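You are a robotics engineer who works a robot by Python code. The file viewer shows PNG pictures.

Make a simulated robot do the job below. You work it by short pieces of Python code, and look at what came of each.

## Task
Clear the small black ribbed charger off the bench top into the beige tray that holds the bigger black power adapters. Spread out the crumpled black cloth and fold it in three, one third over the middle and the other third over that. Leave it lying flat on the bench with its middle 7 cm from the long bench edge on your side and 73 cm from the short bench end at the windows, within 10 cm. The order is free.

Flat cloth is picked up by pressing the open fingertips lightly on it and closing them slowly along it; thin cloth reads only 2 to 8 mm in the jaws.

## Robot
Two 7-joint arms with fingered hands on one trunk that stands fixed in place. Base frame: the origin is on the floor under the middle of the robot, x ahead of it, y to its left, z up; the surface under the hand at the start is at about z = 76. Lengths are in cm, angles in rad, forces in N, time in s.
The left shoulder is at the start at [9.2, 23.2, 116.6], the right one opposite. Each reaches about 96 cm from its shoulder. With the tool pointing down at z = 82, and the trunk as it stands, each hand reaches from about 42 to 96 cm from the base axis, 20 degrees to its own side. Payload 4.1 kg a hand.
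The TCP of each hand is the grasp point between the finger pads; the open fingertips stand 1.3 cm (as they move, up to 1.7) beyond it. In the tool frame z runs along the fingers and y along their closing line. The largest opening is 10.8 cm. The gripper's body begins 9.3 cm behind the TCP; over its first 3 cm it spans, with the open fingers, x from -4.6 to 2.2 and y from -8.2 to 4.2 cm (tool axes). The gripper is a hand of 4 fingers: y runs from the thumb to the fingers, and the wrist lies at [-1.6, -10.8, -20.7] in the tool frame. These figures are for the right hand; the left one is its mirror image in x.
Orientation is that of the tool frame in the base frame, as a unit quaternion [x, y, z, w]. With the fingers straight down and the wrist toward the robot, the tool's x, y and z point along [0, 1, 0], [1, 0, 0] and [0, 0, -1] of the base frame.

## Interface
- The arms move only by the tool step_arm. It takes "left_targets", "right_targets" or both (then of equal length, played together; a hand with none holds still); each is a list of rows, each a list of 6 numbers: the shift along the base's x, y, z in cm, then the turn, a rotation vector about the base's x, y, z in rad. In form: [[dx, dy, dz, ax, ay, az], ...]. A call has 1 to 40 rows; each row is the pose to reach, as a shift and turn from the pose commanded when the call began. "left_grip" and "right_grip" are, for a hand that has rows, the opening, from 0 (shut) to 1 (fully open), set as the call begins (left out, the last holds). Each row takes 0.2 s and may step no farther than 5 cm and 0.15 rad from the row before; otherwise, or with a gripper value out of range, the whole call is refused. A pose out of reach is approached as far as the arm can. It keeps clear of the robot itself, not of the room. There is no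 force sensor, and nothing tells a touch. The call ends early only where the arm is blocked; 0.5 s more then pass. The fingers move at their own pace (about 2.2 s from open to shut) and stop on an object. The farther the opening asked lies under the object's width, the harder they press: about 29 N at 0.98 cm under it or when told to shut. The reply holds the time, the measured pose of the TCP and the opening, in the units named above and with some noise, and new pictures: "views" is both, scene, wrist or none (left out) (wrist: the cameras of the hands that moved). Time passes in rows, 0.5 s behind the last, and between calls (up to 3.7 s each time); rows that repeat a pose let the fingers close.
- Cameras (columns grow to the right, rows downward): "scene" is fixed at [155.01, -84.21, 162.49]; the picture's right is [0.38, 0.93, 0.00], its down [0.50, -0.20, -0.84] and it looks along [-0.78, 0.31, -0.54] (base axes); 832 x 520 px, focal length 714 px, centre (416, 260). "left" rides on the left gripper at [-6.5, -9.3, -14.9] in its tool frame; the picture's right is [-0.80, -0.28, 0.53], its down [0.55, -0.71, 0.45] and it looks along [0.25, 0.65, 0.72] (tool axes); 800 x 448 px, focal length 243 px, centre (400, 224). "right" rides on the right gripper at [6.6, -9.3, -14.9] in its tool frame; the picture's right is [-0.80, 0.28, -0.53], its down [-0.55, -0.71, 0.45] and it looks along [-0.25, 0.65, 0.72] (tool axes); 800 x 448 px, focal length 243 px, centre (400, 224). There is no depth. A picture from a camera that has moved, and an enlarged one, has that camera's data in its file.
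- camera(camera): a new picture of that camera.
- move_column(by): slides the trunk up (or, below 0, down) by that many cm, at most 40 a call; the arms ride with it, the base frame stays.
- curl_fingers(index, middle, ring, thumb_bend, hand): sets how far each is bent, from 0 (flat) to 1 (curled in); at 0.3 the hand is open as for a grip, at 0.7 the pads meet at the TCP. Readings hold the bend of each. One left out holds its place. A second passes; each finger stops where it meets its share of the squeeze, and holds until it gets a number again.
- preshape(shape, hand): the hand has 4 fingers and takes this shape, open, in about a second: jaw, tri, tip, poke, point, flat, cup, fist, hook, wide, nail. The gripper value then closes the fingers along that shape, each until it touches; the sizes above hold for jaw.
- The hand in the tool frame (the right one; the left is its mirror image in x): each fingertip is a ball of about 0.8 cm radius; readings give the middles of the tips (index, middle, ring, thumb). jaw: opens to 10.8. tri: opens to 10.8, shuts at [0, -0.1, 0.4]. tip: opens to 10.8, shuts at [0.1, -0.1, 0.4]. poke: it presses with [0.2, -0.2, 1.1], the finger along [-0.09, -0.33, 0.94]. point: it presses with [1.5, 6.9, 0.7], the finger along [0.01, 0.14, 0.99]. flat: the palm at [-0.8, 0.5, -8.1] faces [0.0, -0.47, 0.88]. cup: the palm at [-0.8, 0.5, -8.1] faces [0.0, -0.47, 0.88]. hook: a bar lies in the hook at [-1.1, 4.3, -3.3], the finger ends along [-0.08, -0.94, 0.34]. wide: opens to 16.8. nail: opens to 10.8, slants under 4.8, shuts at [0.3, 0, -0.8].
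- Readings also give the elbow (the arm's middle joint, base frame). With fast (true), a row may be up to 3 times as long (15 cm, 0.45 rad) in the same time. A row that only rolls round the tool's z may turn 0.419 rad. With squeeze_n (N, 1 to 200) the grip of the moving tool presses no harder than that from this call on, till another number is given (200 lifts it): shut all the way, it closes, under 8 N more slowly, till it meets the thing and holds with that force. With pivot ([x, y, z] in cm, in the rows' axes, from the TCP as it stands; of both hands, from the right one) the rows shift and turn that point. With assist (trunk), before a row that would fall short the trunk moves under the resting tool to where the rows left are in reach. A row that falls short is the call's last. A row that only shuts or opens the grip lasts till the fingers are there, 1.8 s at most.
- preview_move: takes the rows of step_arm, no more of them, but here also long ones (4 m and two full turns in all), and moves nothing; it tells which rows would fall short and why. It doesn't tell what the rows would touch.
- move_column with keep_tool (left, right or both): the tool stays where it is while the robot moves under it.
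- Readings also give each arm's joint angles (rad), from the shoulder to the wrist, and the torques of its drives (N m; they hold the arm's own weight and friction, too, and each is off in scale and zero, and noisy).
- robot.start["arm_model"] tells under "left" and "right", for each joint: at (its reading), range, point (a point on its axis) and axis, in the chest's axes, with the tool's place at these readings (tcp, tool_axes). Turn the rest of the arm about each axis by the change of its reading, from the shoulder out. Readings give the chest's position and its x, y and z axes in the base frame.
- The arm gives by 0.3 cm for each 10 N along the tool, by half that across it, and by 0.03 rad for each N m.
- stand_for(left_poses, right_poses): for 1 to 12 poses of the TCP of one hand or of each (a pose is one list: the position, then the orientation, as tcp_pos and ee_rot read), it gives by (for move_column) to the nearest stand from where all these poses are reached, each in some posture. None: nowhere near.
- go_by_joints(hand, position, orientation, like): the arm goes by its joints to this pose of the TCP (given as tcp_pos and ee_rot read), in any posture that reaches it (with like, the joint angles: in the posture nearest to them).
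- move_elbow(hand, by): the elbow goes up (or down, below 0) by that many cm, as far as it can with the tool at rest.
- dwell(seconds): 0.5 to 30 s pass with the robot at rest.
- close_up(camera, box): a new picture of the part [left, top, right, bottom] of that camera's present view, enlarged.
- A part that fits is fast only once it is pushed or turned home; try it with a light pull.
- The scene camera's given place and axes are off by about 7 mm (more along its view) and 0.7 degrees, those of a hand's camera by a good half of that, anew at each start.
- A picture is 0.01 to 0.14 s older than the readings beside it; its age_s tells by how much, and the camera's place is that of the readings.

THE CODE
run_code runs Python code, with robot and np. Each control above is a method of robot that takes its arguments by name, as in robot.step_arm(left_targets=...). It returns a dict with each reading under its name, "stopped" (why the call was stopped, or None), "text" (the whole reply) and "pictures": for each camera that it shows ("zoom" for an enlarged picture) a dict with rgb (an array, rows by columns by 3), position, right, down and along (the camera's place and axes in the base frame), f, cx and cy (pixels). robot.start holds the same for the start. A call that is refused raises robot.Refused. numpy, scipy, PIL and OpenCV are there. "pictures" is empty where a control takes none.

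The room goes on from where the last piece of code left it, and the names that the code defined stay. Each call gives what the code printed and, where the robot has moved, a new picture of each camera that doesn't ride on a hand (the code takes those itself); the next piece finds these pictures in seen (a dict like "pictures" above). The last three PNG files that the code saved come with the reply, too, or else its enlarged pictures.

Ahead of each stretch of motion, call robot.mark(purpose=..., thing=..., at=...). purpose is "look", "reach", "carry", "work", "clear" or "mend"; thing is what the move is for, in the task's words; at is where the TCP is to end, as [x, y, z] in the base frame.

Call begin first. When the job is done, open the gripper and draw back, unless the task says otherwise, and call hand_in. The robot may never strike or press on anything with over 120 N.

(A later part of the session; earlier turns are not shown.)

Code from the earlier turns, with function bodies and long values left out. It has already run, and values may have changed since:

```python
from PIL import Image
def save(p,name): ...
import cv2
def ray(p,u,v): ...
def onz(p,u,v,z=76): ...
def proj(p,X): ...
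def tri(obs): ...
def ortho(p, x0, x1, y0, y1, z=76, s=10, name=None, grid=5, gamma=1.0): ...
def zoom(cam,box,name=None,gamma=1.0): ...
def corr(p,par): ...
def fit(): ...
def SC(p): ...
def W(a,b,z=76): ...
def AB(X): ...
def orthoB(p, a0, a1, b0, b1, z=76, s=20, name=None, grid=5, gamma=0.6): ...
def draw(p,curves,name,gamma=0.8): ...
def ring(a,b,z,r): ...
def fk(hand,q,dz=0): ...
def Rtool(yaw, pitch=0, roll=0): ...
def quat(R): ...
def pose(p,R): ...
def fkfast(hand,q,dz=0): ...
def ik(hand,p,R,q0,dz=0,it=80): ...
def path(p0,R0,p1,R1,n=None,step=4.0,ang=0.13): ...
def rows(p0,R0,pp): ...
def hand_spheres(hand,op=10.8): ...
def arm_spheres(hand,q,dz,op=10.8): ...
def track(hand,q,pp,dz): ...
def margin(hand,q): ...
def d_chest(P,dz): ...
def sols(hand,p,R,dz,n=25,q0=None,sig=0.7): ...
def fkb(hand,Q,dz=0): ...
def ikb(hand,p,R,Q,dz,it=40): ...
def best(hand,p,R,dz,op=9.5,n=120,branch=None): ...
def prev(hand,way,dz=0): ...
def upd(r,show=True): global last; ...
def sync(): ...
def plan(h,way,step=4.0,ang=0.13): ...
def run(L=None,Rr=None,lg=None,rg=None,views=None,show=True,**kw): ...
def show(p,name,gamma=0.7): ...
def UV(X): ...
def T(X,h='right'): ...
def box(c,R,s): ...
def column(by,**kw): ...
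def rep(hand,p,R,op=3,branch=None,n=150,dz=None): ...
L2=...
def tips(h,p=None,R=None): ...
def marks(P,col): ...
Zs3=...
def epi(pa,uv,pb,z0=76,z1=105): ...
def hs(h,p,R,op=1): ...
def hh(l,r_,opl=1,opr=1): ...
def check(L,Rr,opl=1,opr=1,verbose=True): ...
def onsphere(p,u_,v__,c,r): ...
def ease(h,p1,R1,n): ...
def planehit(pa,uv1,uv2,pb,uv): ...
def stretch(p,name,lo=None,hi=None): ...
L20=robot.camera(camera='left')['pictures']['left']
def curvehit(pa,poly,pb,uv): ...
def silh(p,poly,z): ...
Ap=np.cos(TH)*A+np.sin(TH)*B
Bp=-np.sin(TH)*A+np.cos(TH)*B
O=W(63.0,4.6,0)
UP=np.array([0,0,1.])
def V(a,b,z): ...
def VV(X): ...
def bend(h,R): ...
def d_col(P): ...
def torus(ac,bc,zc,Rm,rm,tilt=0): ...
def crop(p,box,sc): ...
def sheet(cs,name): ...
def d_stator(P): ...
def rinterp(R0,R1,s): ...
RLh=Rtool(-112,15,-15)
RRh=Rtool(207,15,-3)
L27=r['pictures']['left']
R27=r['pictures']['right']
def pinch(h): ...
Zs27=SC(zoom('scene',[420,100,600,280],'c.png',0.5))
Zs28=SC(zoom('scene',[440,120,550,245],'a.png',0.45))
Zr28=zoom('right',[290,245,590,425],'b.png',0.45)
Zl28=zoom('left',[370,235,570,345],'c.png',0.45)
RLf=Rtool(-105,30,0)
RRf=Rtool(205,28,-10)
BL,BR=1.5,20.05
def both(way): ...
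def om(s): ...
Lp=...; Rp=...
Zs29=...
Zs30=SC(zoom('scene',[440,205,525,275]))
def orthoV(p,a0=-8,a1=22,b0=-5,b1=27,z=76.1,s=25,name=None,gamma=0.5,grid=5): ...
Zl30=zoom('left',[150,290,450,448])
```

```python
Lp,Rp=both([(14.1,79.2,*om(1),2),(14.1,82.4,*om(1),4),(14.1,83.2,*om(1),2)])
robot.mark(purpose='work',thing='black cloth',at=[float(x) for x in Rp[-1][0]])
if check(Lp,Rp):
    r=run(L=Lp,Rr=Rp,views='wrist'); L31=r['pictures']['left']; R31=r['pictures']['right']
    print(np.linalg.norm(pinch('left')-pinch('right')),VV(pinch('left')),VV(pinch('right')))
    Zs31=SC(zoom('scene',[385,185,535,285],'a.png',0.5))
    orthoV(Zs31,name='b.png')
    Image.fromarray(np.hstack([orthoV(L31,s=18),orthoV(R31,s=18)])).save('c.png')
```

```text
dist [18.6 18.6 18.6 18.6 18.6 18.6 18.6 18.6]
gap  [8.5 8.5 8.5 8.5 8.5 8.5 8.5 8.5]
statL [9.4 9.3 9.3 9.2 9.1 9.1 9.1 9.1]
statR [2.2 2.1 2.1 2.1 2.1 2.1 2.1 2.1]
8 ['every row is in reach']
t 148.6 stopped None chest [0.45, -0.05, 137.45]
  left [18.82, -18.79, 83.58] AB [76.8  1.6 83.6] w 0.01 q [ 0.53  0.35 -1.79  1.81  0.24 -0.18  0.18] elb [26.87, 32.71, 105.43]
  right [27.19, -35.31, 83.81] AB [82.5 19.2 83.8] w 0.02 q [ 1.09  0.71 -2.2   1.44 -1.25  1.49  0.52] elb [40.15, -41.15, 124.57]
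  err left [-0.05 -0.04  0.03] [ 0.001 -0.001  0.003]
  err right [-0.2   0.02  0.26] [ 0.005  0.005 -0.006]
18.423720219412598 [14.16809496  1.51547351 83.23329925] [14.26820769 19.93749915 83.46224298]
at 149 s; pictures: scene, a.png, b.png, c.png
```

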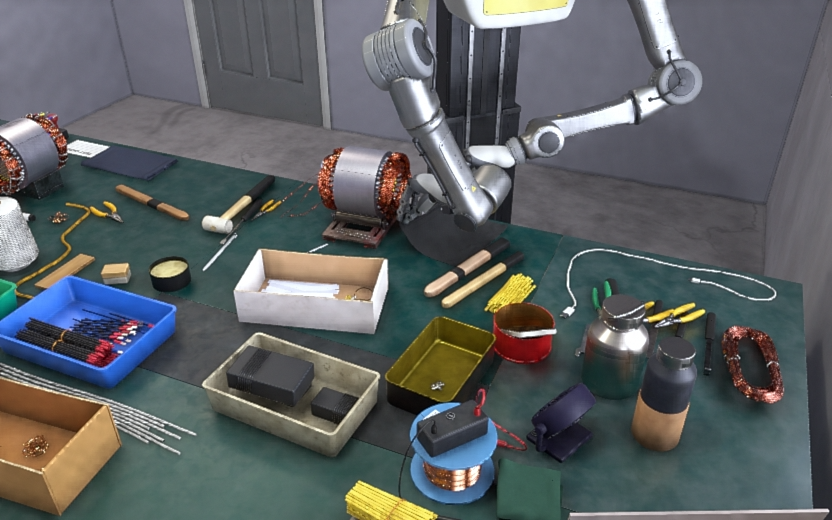

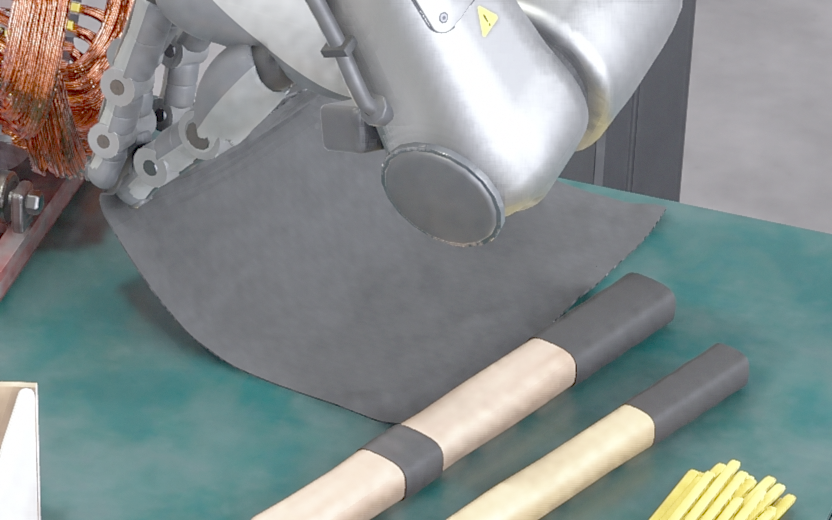

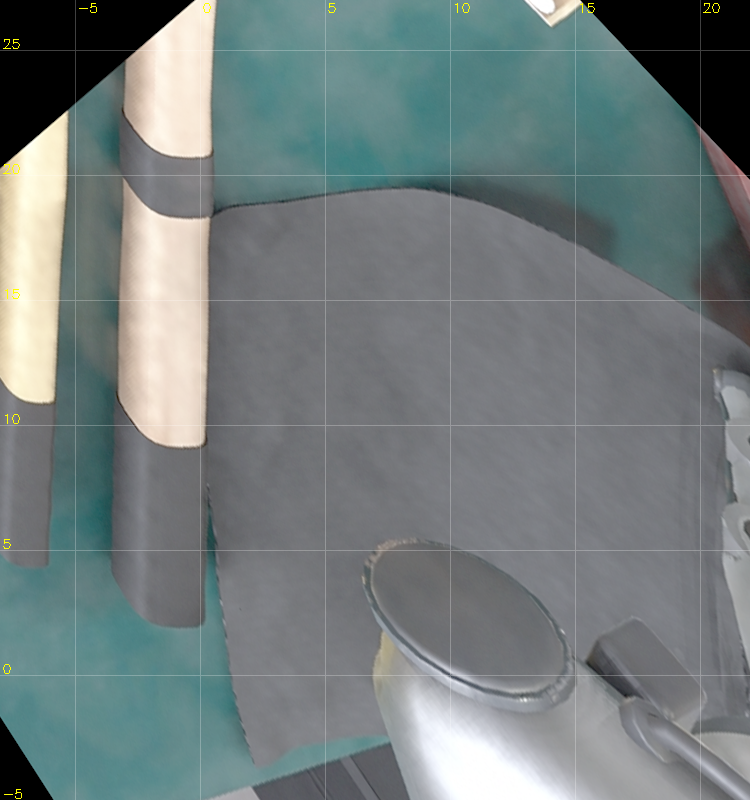

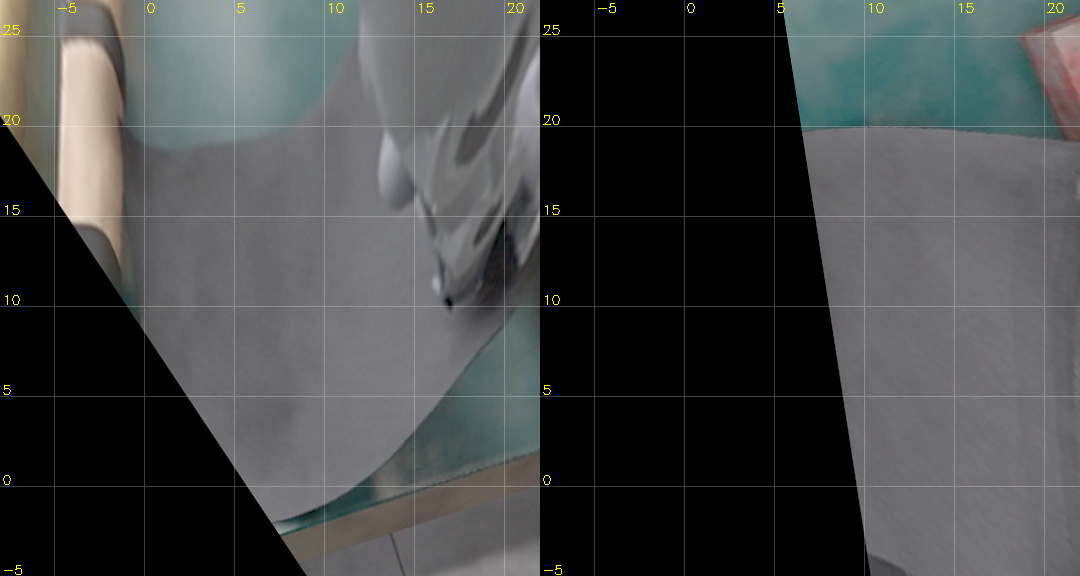

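```python
show(L31,'a.png',0.5)
Zs32=SC(zoom('scene',[470,205,530,250])); stretch(Zs32,'b.png',10,130)
Zl32=zoom('left',[330,235,520,448]); stretch(Zl32,'c.png',10,150)
```

```text
at 149 s; pictures: a.png, b.png, c.png
```

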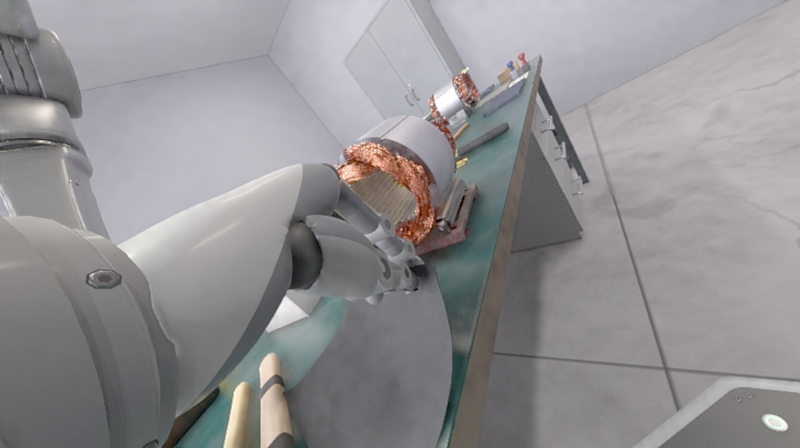

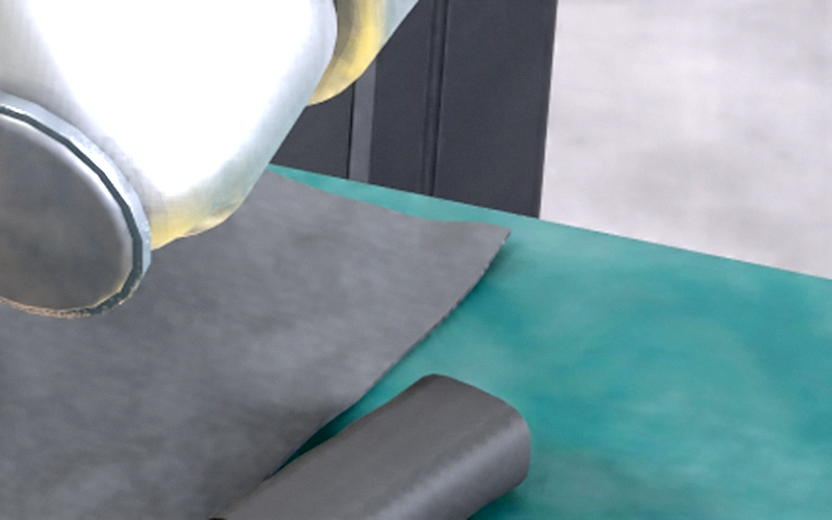

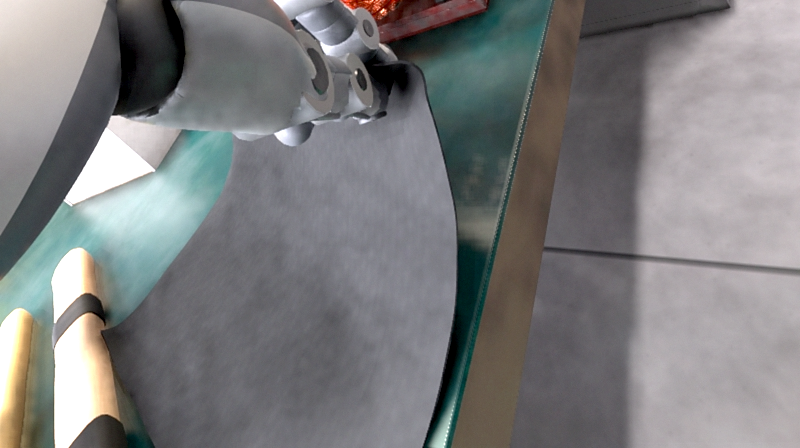

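```python
def both2(way):
    L=[];Rr=[]
    for l,r_,RL_,RR_,n in way:
        L.append((V(*l)-0.4*RL_[:,2],RL_,n)); Rr.append((V(*r_)-0.4*RR_[:,2],RR_,n))
    return plan('left',L),plan('right',Rr)
Lp,Rp=both2([((14.6,2.6,84.6),(14.2,21.1,86.3),*om(1),5)])
robot.mark(purpose='work',thing='black cloth',at=[float(x) for x in Rp[-1][0]])
if check(Lp,Rp):
    r=run(L=Lp,Rr=Rp,views='wrist'); L33=r['pictures']['left']; R33=r['pictures']['right']
    print(np.linalg.norm(pinch('left')-pinch('right')),VV(pinch('left')),VV(pinch('right')))
    Zs33=SC(zoom('scene',[385,185,535,285],'a.png',0.5))
    orthoV(Zs33,name='b.png')
    Image.fromarray(np.hstack([orthoV(L33,s=18),orthoV(R33,s=18)])).save('c.png')
```

```text
dist [18.6 18.6 18.6 18.7 18.7]
gap  [8.5 8.6 8.7 8.7 8.8]
statL [8.8 8.6 8.3 8.1 7.9]
statR [2.1 2.  2.  2.  1.9]
5 ['every row is in reach']
t 150.1 stopped None chest [0.45, -0.08, 137.45]
  left [18.95, -20.11, 84.92] AB [77.6  2.6 84.9] w 0.01 q [ 0.54  0.33 -1.78  1.83  0.25 -0.22  0.2 ] elb [27.45, 31.73, 105.58]
  right [27.53, -36.21, 86.89] AB [82.9 20.  86.9] w 0.02 q [ 1.14  0.77 -2.2   1.52 -1.25  1.51  0.53] elb [40.6, -42.95, 127.51]
  err left [ 0.02 -0.16 -0.03] [ 0.001 -0.001  0.003]
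  err right [-0.25  0.1   0.24] [ 0.006  0.004 -0.006]
18.251398066198863 [14.65153157  2.75062088 84.57329925] [14.37327565 20.89341071 86.54187291]
at 150 s; pictures: scene, a.png, b.png, c.png
```

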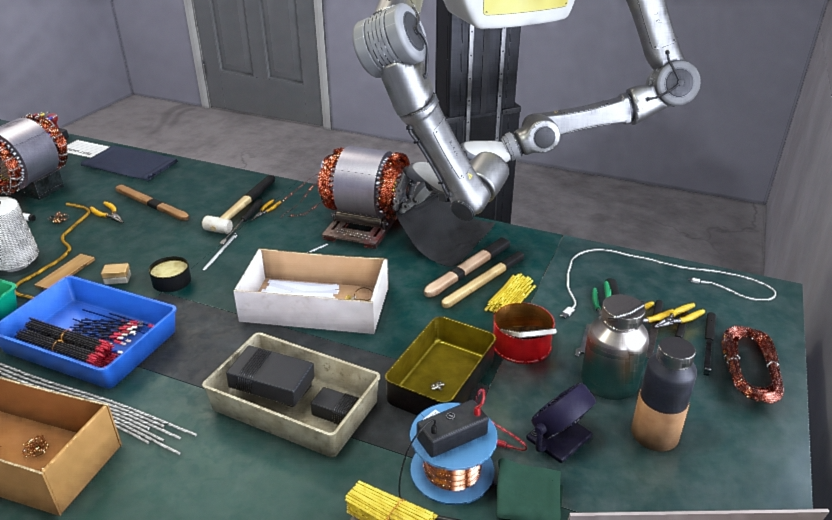

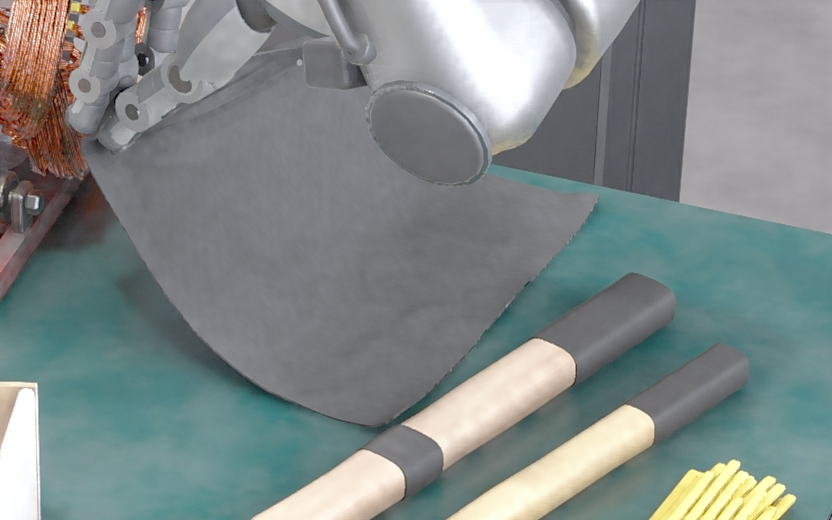

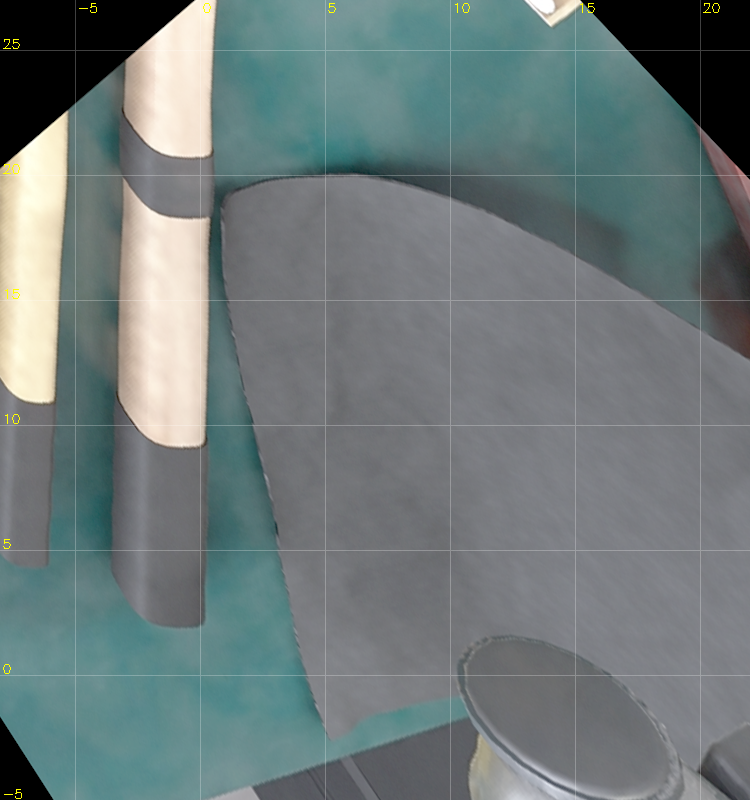

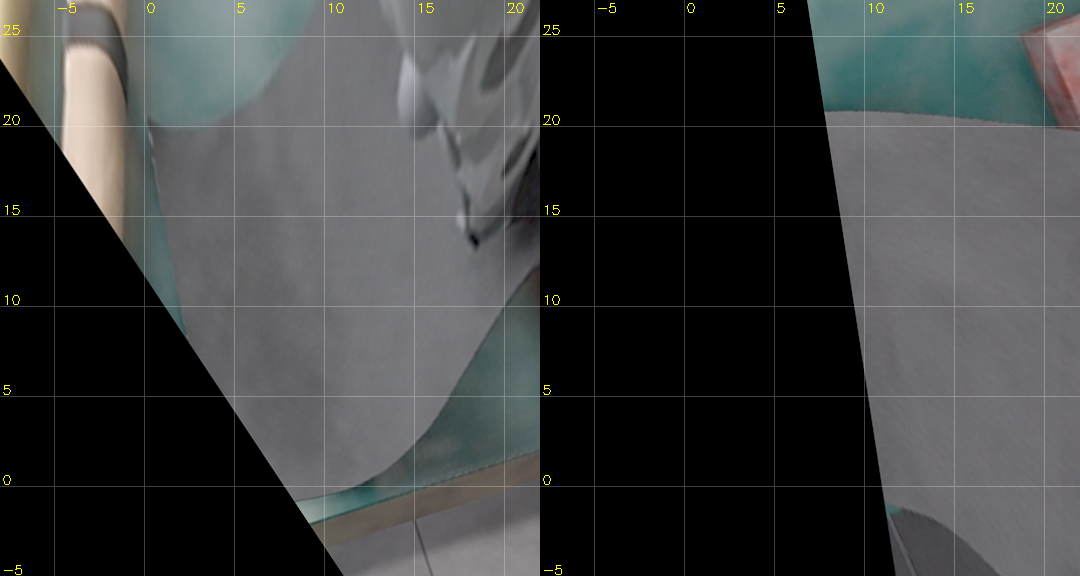

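```python
for n,o in [('SR',[(Zs27,427,297),(R27,433,407)]),('SL',[(Zs27,427,297),(L27,555,306)]),('RL',[(R27,433,407),(L27,555,306)]),('SR2',[(Zs28,497,345),(Zr28,377,410)])]:
    X,e=tri(o); print(n,np.round(VV(X),1),e)
uv=proj(R33,pinch('left')); print(uv)
Za=zoom('right',[int(uv[0]-70),int(uv[1]-40),int(uv[0]+65),int(uv[1]+45)]); stretch(Za,'a.png',10,170)
Zb=zoom('left',[365,225,475,310]); stretch(Zb,'b.png',5,150)
Zc3=zoom('right',[345,225,455,310]); stretch(Zc3,'c.png',5,150)
```

```text
SR [-2.6  2.2 86.2] [[0.1, 0.0], [-0.1, -0.1]]
SL [-0.1 -0.3 84.7] [[-9.2, -4.9], [3.4, 7.6]]
RL [-0.3  0.2 83.7] [[0.7, -9.8], [2.5, 11.0]]
SR2 [-3.2  3.  86.7] [[0.1, 0.0], [-0.1, -0.2]]
[554.32193765 353.4306319 ]
at 150 s; pictures: a.png, b.png, c.png
```

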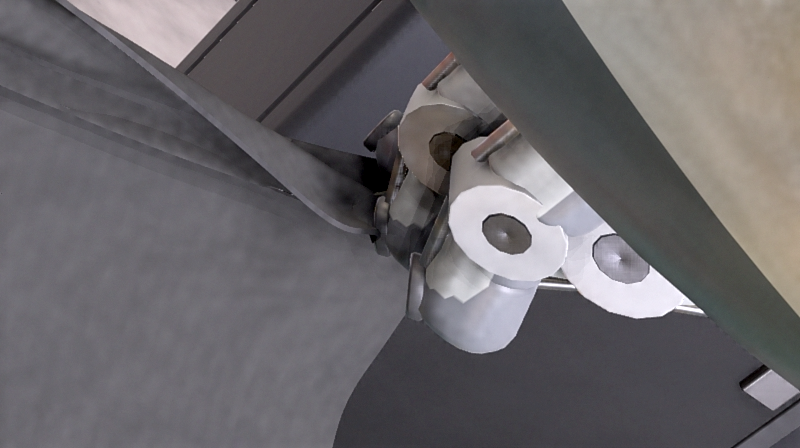

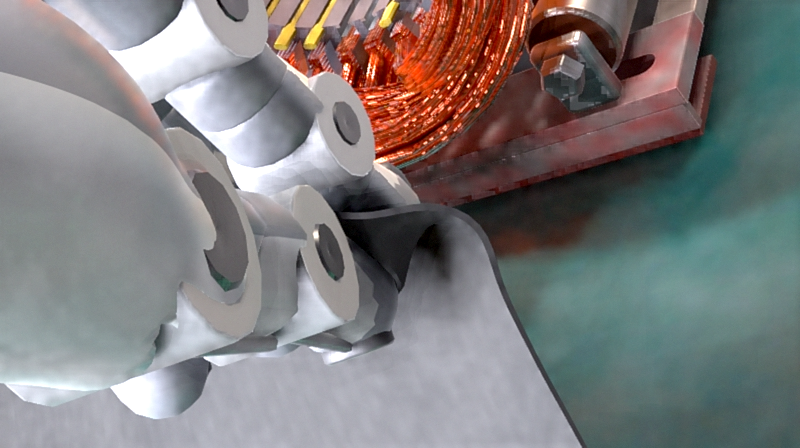

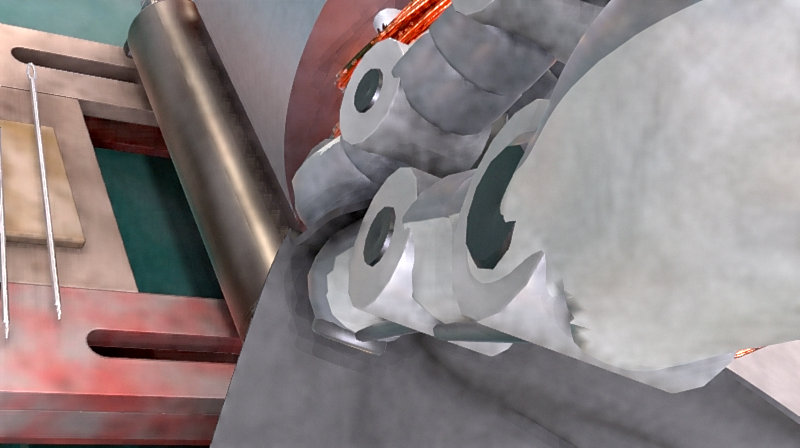

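```python
X,e=tri([(Zs33,378,425),(L33,*proj(L33,V(0.25,20.3,76.1)))]); print('far corner',np.round(VV(X),1),e)
ph=np.radians(10); Ua=np.cos(ph)*Ap+np.sin(ph)*Bp; Ub=-np.sin(ph)*Ap+np.cos(ph)*Bp; ON=V(4.2,-1.2,0)
def U(a,b,z): return ON+a*Ua+b*Ub+z*UP
def UU(X): X=np.asarray(X,float); return np.stack([(X-ON)@Ua,(X-ON)@Ub,X[...,2]],-1)
FW={'left':np.array([Ub,Ua,UP]).T,'right':np.array([-Ub,Ua,UP]).T}
for o in [(-105,30,0),(-100,22,0),(-100,22,-10),(-95,22,-5),(-90,22,0)]:
    R=Rtool(*o); sp=hs('left',U(9.1,1.4,78),R); print('L',o,np.round(bend('left',R)),round(d_col(sp).min(),1),round((sp[:,2]-sp[:,3]).min(),1))
for o in [(205,28,-10),(215,22,-10),(215,22,0),(205,22,0)]:
    R=Rtool(*o); sp=hs('right',U(9.1,19.8,78),R); print('R',o,np.round(bend('right',R)),round((sp[:,2]-sp[:,3]).min(),1))
def both3(way):
    L=[];Rr=[]
    for l,r_,RL_,RR_,n in way:
        L.append((U(*l)-0.4*RL_[:,2],RL_,n)); Rr.append((U(*r_)-0.4*RR_[:,2],RR_,n))
    return plan('left',L),plan('right',Rr)
RLe=Rtool(-98,22,-5); RRe=Rtool(214,22,-5)
def oe(s): return rinterp(RLf,RLe,s),rinterp(RRf,RRe,s)
print(UU(pinch('left')),UU(pinch('right')))
Lp,Rp=both3([((12.4,1.5,82.2),(13.7,19.9,82.9),*oe(0),4),((12.2,1.4,81.0),(12.7,19.9,81.2),*oe(0.2),3),((10.9,1.4,79.6),(11.0,19.9,79.6),*oe(0.6),3),((9.6,1.4,78.3),(9.6,19.9,78.3),*oe(1),3)])
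check(Lp,Rp)
```

```text
far corner [ 0.5 19.5 76.5] [[1.5, 0.8], [0.2, -0.7]]
L (-105, 30, 0) [60. 34.] 5.1 76.3
L (-100, 22, 0) [68. 29.] 3.4 76.5
L (-100, 22, -10) [68. 22.] 1.6 76.6
L (-95, 22, -5) [68. 21.] 1.2 76.5
L (-90, 22, 0) [68. 19.] 0.8 76.5
R (205, 28, -10) [ 62. -30.] 76.3
R (215, 22, -10) [ 68. -19.] 76.4
R (215, 22, 0) [ 68. -26.] 76.5
R (205, 22, 0) [ 68. -36.] 76.5
[10.97876744  2.07571267 84.57329925] [13.85520124 19.99119138 86.54187291]
dist [18.6 18.6 18.6 18.6 18.6 18.6 18.6 18.6 18.6 18.6 18.6 18.6 18.6]
gap  [8.7 8.6 8.5 8.5 8.5 8.5 8.5 8.6 8.6 8.7 8.7 8.8 8.9]
statL [7.6 7.4 7.2 6.9 7.  7.  7.1 7.3 7.6 7.8 8.  8.3 8.6]
statR [1.9 2.  2.  2.  2.3 2.6 2.9 3.4 3.8 4.2 4.6 4.9 5.3]
13 ['every row is in reach']
at 150 s; pictures: scene
```

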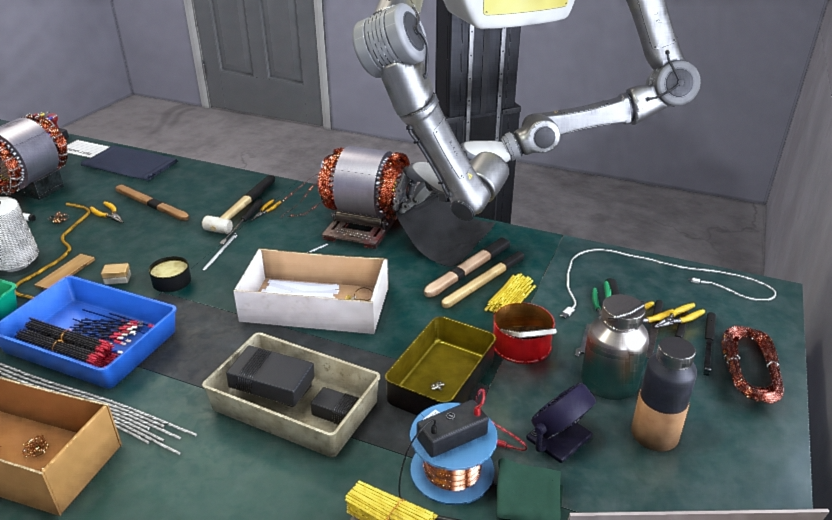

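```python
for n,o in [('FR',[(Zs3,362,92),(L20,441,94)]),('FR2',[(Zs27,229,55),(L20,441,94)])]:
    print(n,tri(o))
# front face from silhouettes of vertical edges
def vline(p,uv): 
    d=ray(p,*uv); return np.array(p['position'])[:2],d[:2]/np.linalg.norm(d[:2])
def cross2(l1,l2):
    t=np.linalg.solve(np.c_[l1[1],-l2[1]],l2[0]-l1[0]); return l1[0]+t[0]*l1[1]
print('front right edge',cross2(vline(Zs27,(226,150)),vline(L2,(569,100))))
print('front left edge',cross2(vline(Zs3,(578,300)),vline(L2,(760,238))))
for s in (0,.5,1):
    for k in (3,6,12):
        p,R=Lp[k]; print(k,np.round(p+R@[-6.5,-9.3,-15.4],1))
    break
```

```text
FR (array([ -6.3283856 , -11.56569789,  90.20165136]), [[0.2, 1.8], [-0.8, 0.0]])
FR2 (array([ -4.99089882, -11.32228777,  90.88306809]), [[0.3, 2.4], [-1.2, 0.0]])
front right edge [ -6.18308106 -10.91605446]
front left edge [-2.93273383  9.35394109]
3 [15.3 -3.6 91.2]
6 [14.7 -3.7 90.4]
12 [14.2 -3.5 88.9]
at 150 s; pictures: none, as the robot has not moved
```

```python
def d_col(P):
    e=np.abs(P[:,:3]-[-12,-1,60])-[9,11,62]
    return np.linalg.norm(np.maximum(e,0),axis=1)+np.minimum(e.max(1),0)-P[:,3]
RLe=Rtool(-88,22,-3); RRe=Rtool(218,22,-8)
Lp,Rp=both3([((12.6,1.5,82.2),(13.7,19.9,82.9),*oe(0.1),4),((12.4,1.4,81.0),(12.7,19.9,81.2),*oe(0.3),3),((10.9,1.4,79.6),(11.0,19.9,79.6),*oe(0.65),3),((9.5,1.4,78.2),(9.5,19.9,78.1),*oe(1),3)])
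robot.mark(purpose='work',thing='black cloth',at=[float(x) for x in Rp[-1][0]])
if check(Lp,Rp):
    r=run(L=Lp,Rr=Rp,views='wrist'); L34=r['pictures']['left']; R34=r['pictures']['right']
    print(np.linalg.norm(pinch('left')-pinch('right')),UU(pinch('left')),UU(pinch('right')))
    Zs34=SC(zoom('scene',[385,185,535,285],'a.png',0.5))
    show(L34,'b.png',0.5); show(R34,'c.png',0.5)
```

```text
dist [18.6 18.6 18.6 18.5 18.6 18.6 18.6 18.6 18.6 18.6 18.6 18.6 18.6]
gap  [8.7 8.6 8.5 8.4 8.4 8.4 8.4 8.4 8.4 8.4 8.3 8.3 8.2]
statL [7.6 7.3 7.  6.7 6.7 6.8 6.8 7.1 7.3 7.7 8.  8.3 8.6]
statR [1.9 1.9 1.9 1.9 2.2 2.5 2.8 3.2 3.7 4.1 4.5 4.9 5.3]
13 ['every row is in reach']
t 153.3 stopped None chest [0.28, -0.21, 137.41]
  left [19.54, -18.84, 78.67] AB [76.3  2.1 78.7] w 0.01 q [ 0.16  0.29 -1.57  1.72 -0.03 -0.41  0.16] elb [13.46, 31.66, 100.23]
  right [30.85, -33.45, 78.79] AB [78.6 20.4 78.8] w 0.02 q [ 1.08  0.56 -2.21  1.33 -1.41  1.44  0.42] elb [41.21, -36.62, 121.92]
  err left [-0.11 -0.12  0.1 ] [ 0.003  0.004 -0.003]
  err right [-0.04  0.07  0.32] [-0.001  0.003  0.001]
18.397603398639365 [ 9.65741872  1.42512809 78.29913393] [ 9.49642198 19.82160932 78.42310583]
at 153 s; pictures: scene, a.png, b.png, c.png
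```

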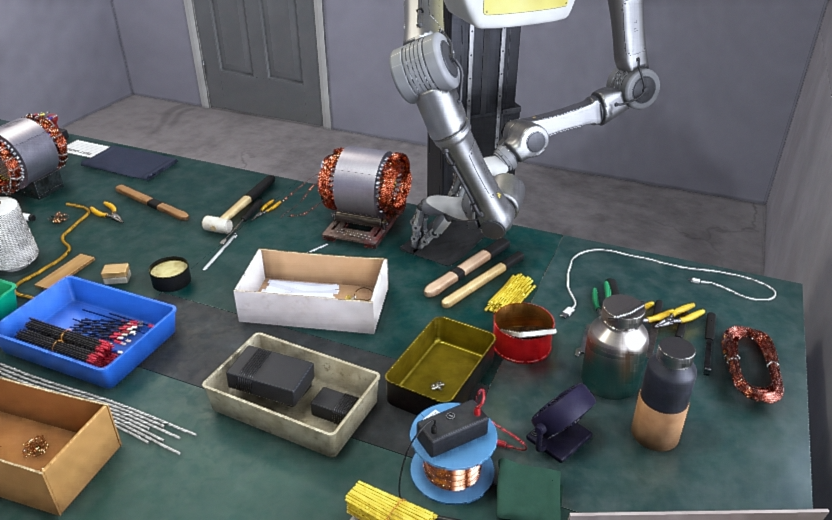

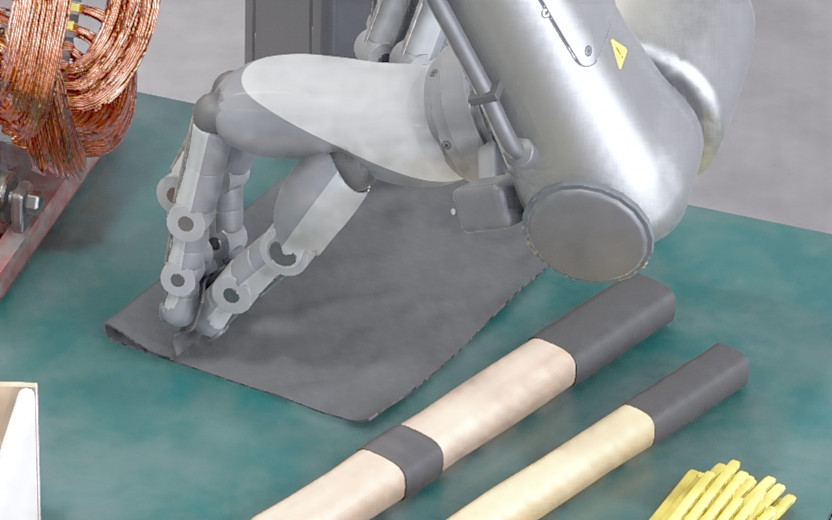

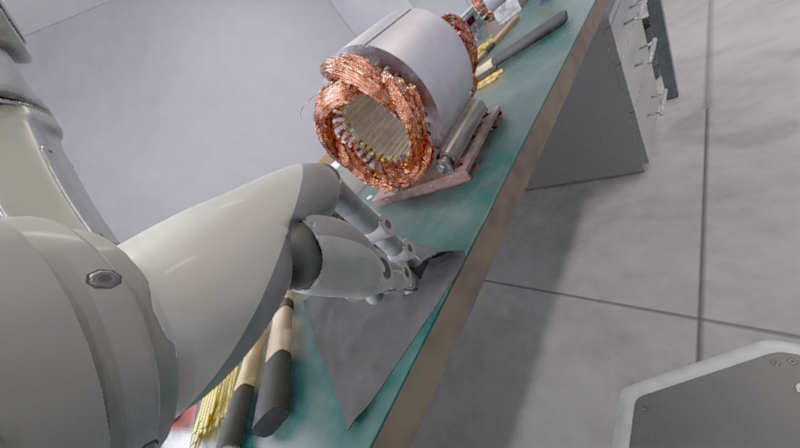

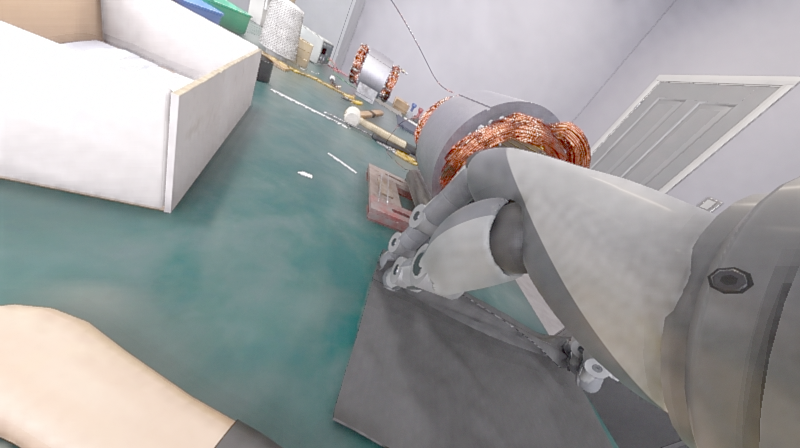

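```python
def orthoF(p,org,ea,eb,a0=-4,a1=20,b0=-4,b1=26,z=76.1,s=22,name=None,gamma=0.5,grid=2,lo=None,hi=None):
    aa=np.arange(a0,a1,1/s); bb=np.arange(b1,b0,-1/s); Aa,Bb=np.meshgrid(aa,bb)
    P=org+Aa[...,None]*ea+Bb[...,None]*eb+np.array([0,0,z]); uv=proj(p,P).astype('float32')
    uv[((P-np.array(p['position']))@np.array(p['along']))<=0]=-1
    im=cv2.remap(np.ascontiguousarray(p['rgb']).astype('uint8'),uv[...,0],uv[...,1],cv2.INTER_CUBIC)
    im=np.ascontiguousarray((255*np.clip((im-10.)/130,0,1)**0.8).astype('uint8')); ov=im.copy()
    for b in np.arange(np.ceil(b0/grid)*grid,b1,grid): cv2.line(ov,(0,int((b1-b)*s)),(im.shape[1],int((b1-b)*s)),(255,255,255),1)
    for a in np.arange(np.ceil(a0/grid)*grid,a1,grid): cv2.line(ov,(int((a-a0)*s),0),(int((a-a0)*s),im.shape[0]),(255,255,255),1)
    im=cv2.addWeighted(ov,0.15,im,0.85,0)
    for b in np.arange(np.ceil(b0/grid)*grid,b1,grid): cv2.putText(im,'%g'%b,(2,int((b1-b)*s)-2),0,0.4,(255,255,0),1)
    for a in np.arange(np.ceil(a0/grid)*grid,a1,grid): cv2.putText(im,'%g'%a,(int((a-a0)*s)+2,12),0,0.4,(255,255,0),1)
    if name: Image.fromarray(im).save(name)
    return im
def orthoU(ps,name,**k): Image.fromarray(np.hstack([orthoF(p,ON,Ua,Ub,**k) for p in ps])).save(name)
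Zl34=zoom('left',[280,225,500,440]); Zr34=zoom('right',[320,240,640,448])
orthoU([Zs34,Zl34,Zr34],'a.png')
Zb=zoom('left',[380,225,490,310]); stretch(Zb,'b.png',5,150)
Zs35=SC(zoom('scene',[398,222,458,267])); stretch(Zs35,'c.png',10,130)
```

```text
at 154 s; pictures: a.png, b.png, c.png
```

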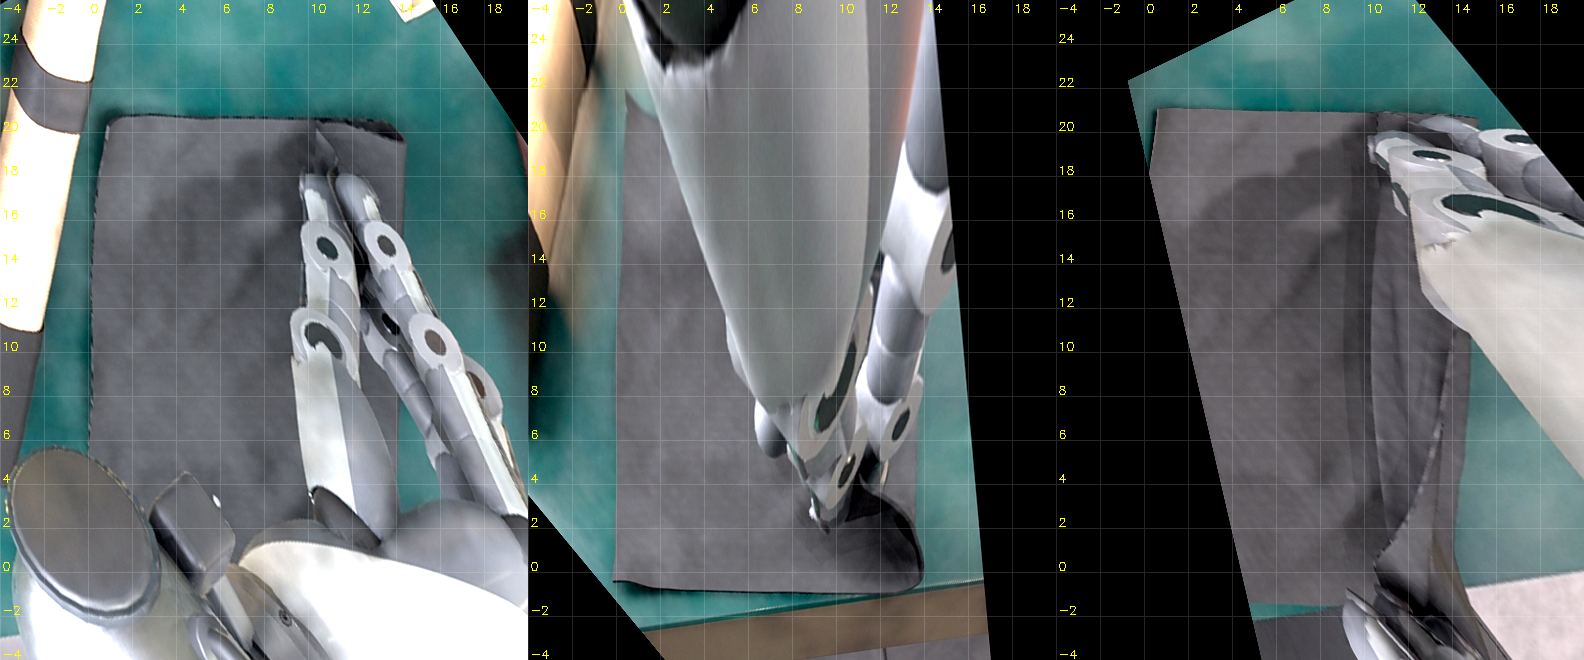

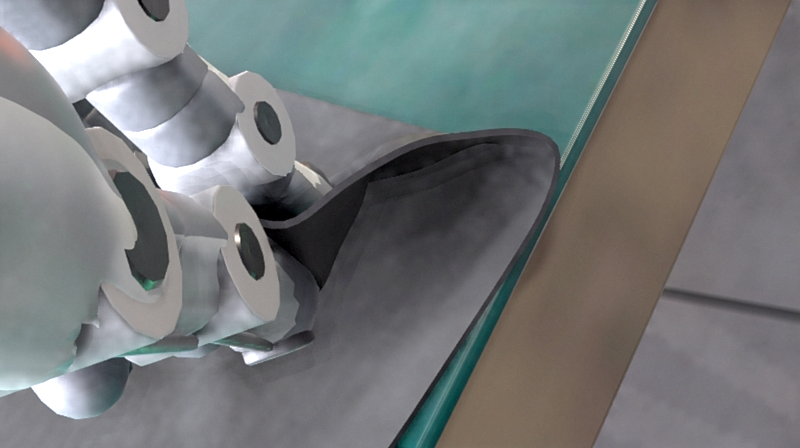

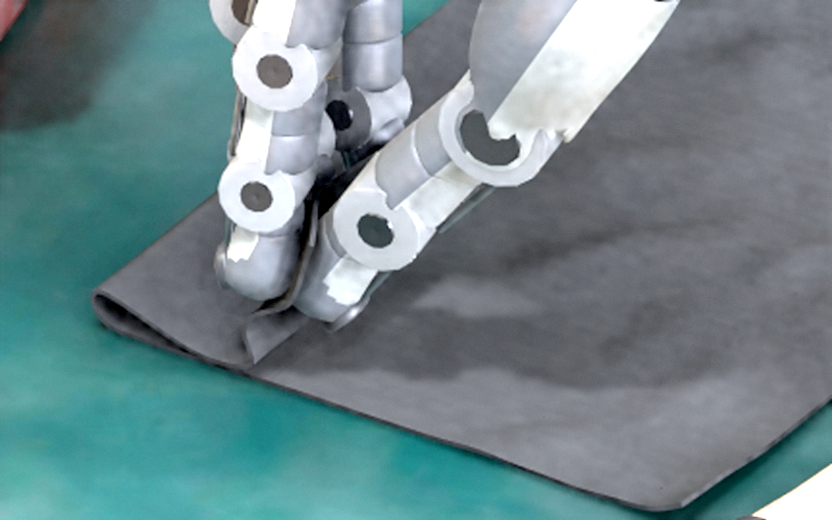

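```python
Lp,Rp=both3([((8.8,1.1,77.75),(8.9,19.75,77.6),*oe(1),2)])
r=run(L=Lp,Rr=Rp,show=False); print(UU(pinch('left')),UU(pinch('right')))
robot.mark(purpose='clear',thing='black cloth',at=[float(x) for x in U(3.5,19,84)])
RLp=Rtool(-125,10,0); RRp=Rtool(217,10,0)
Lp,Rp=both3([((8.8,1.1,77.8),(8.9,19.75,77.65),*oe(1),2),((7.6,1.1,77.9),(7.7,19.75,77.75),*oe(1),2),((5.6,1.1,78.1),(5.7,19.75,77.95),*oe(1),2),((4.2,1.2,80),(4.3,19.6,80),rinterp(RLe,RLp,0.2),rinterp(RRe,RRp,0.2),2),((2.8,1.4,84),(2.8,19.2,84),RLp,RRp,5)])
if check(Lp,Rp,2,2):
    r=run(L=Lp,Rr=Rp,lg=0.15,rg=0.15,views='wrist'); L36=r['pictures']['left']; R36=r['pictures']['right']
    Zs36=SC(zoom('scene',[385,185,535,285],'a.png',0.5))
    Zl36=zoom('left',[330,170,620,380],'b.png',0.5); Zr36=zoom('right',[270,180,620,420],'c.png',0.5)
```

```text
[ 8.92749332  1.23749414 77.90948351] [ 8.9857875  19.54276811 77.98310583]
dist [18.7 18.7 18.7 18.7 18.7 18.7 18.6 18.5 18.3 18.2 18.1 18.  17.8]
gap  [8.2 8.2 8.2 8.2 8.2 8.2 8.  7.9 7.7 7.6 7.4 7.2 7.1]
statL [ 9.1  9.1  9.6 10.2 11.1 12.  12.5 13.1 13.2 13.3 13.5 13.7 13.9]
statR [ 5.6  5.6  6.2  6.8  7.7  8.7  9.2  9.8  9.9 10.  10.2 10.3 10.5]
13 ['every row is in reach']
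t 158.8 stopped None chest [0.62, -0.27, 137.41]
  left [25.12, -14.91, 84.4] AB [69.6  3.3 84.4] w 1.7 q [ 1.16  0.24 -2.08  1.88  0.74 -0.21  0.11] elb [43.28, 23.27, 121.27]
  right [35.62, -28.93, 84.58] AB [72.1 20.6 84.6] w 1.68 q [ 1.21  0.71 -2.1   1.54 -1.4   1.37  0.36] elb [41.95, -40.05, 128.69]
  err left [ 0.06 -0.13  0.01] [-0.001  0.002  0.003]
  err right [-0.17  0.09  0.19] [0.005 0.005 0.001]
at 159 s; pictures: scene, a.png, b.png, c.png
```

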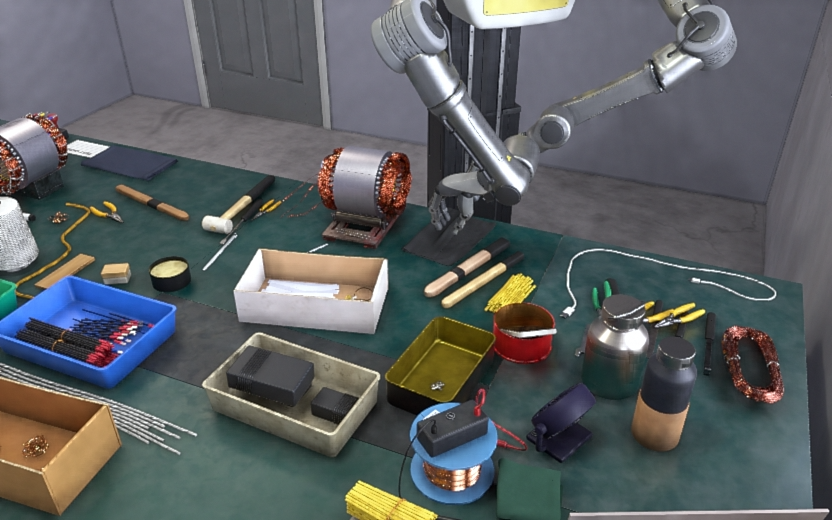

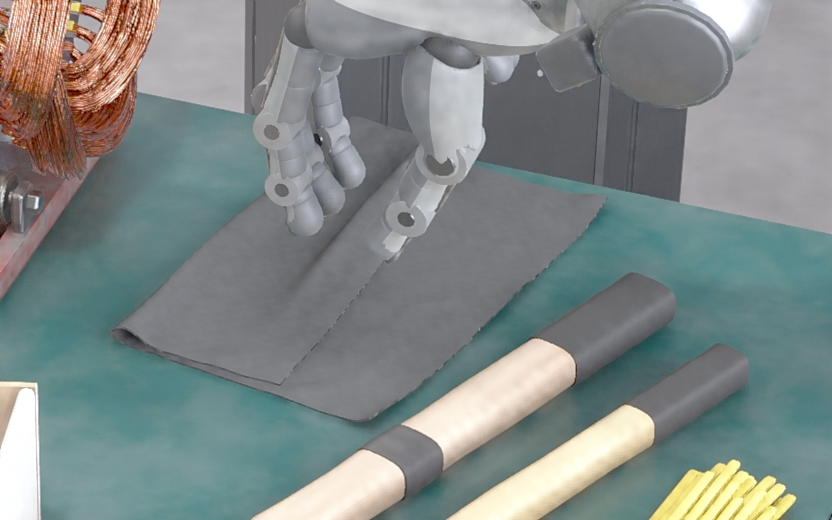

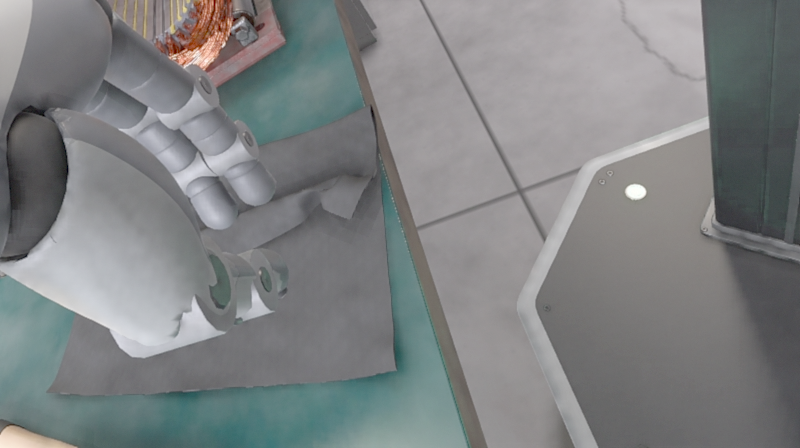

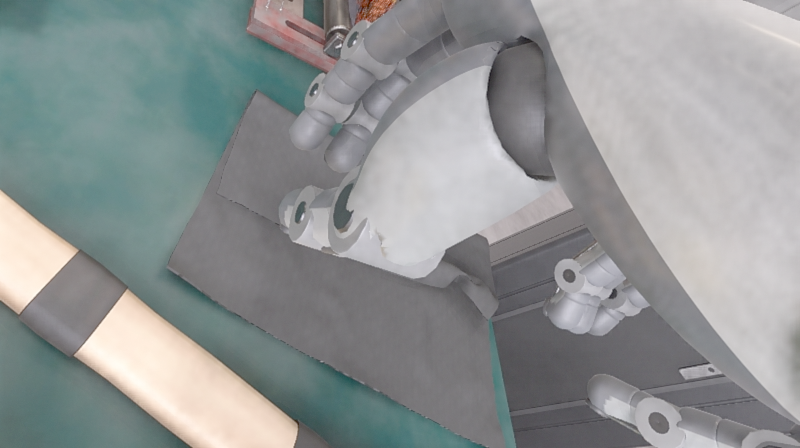

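```python
Zl36=zoom('left',[330,170,620,380]); Zr36=zoom('right',[270,180,620,420]); Zs36=SC(zoom('scene',[395,195,505,275]))
orthoU([Zs36,Zl36,Zr36],'a.png')
Zb=zoom('left',[420,205,520,295]); stretch(Zb,'b.png',15,120)
Zc4=zoom('right',[460,295,560,365]); stretch(Zc4,'c.png',15,120)
```

```text
at 159 s; pictures: a.png, b.png, c.png
```

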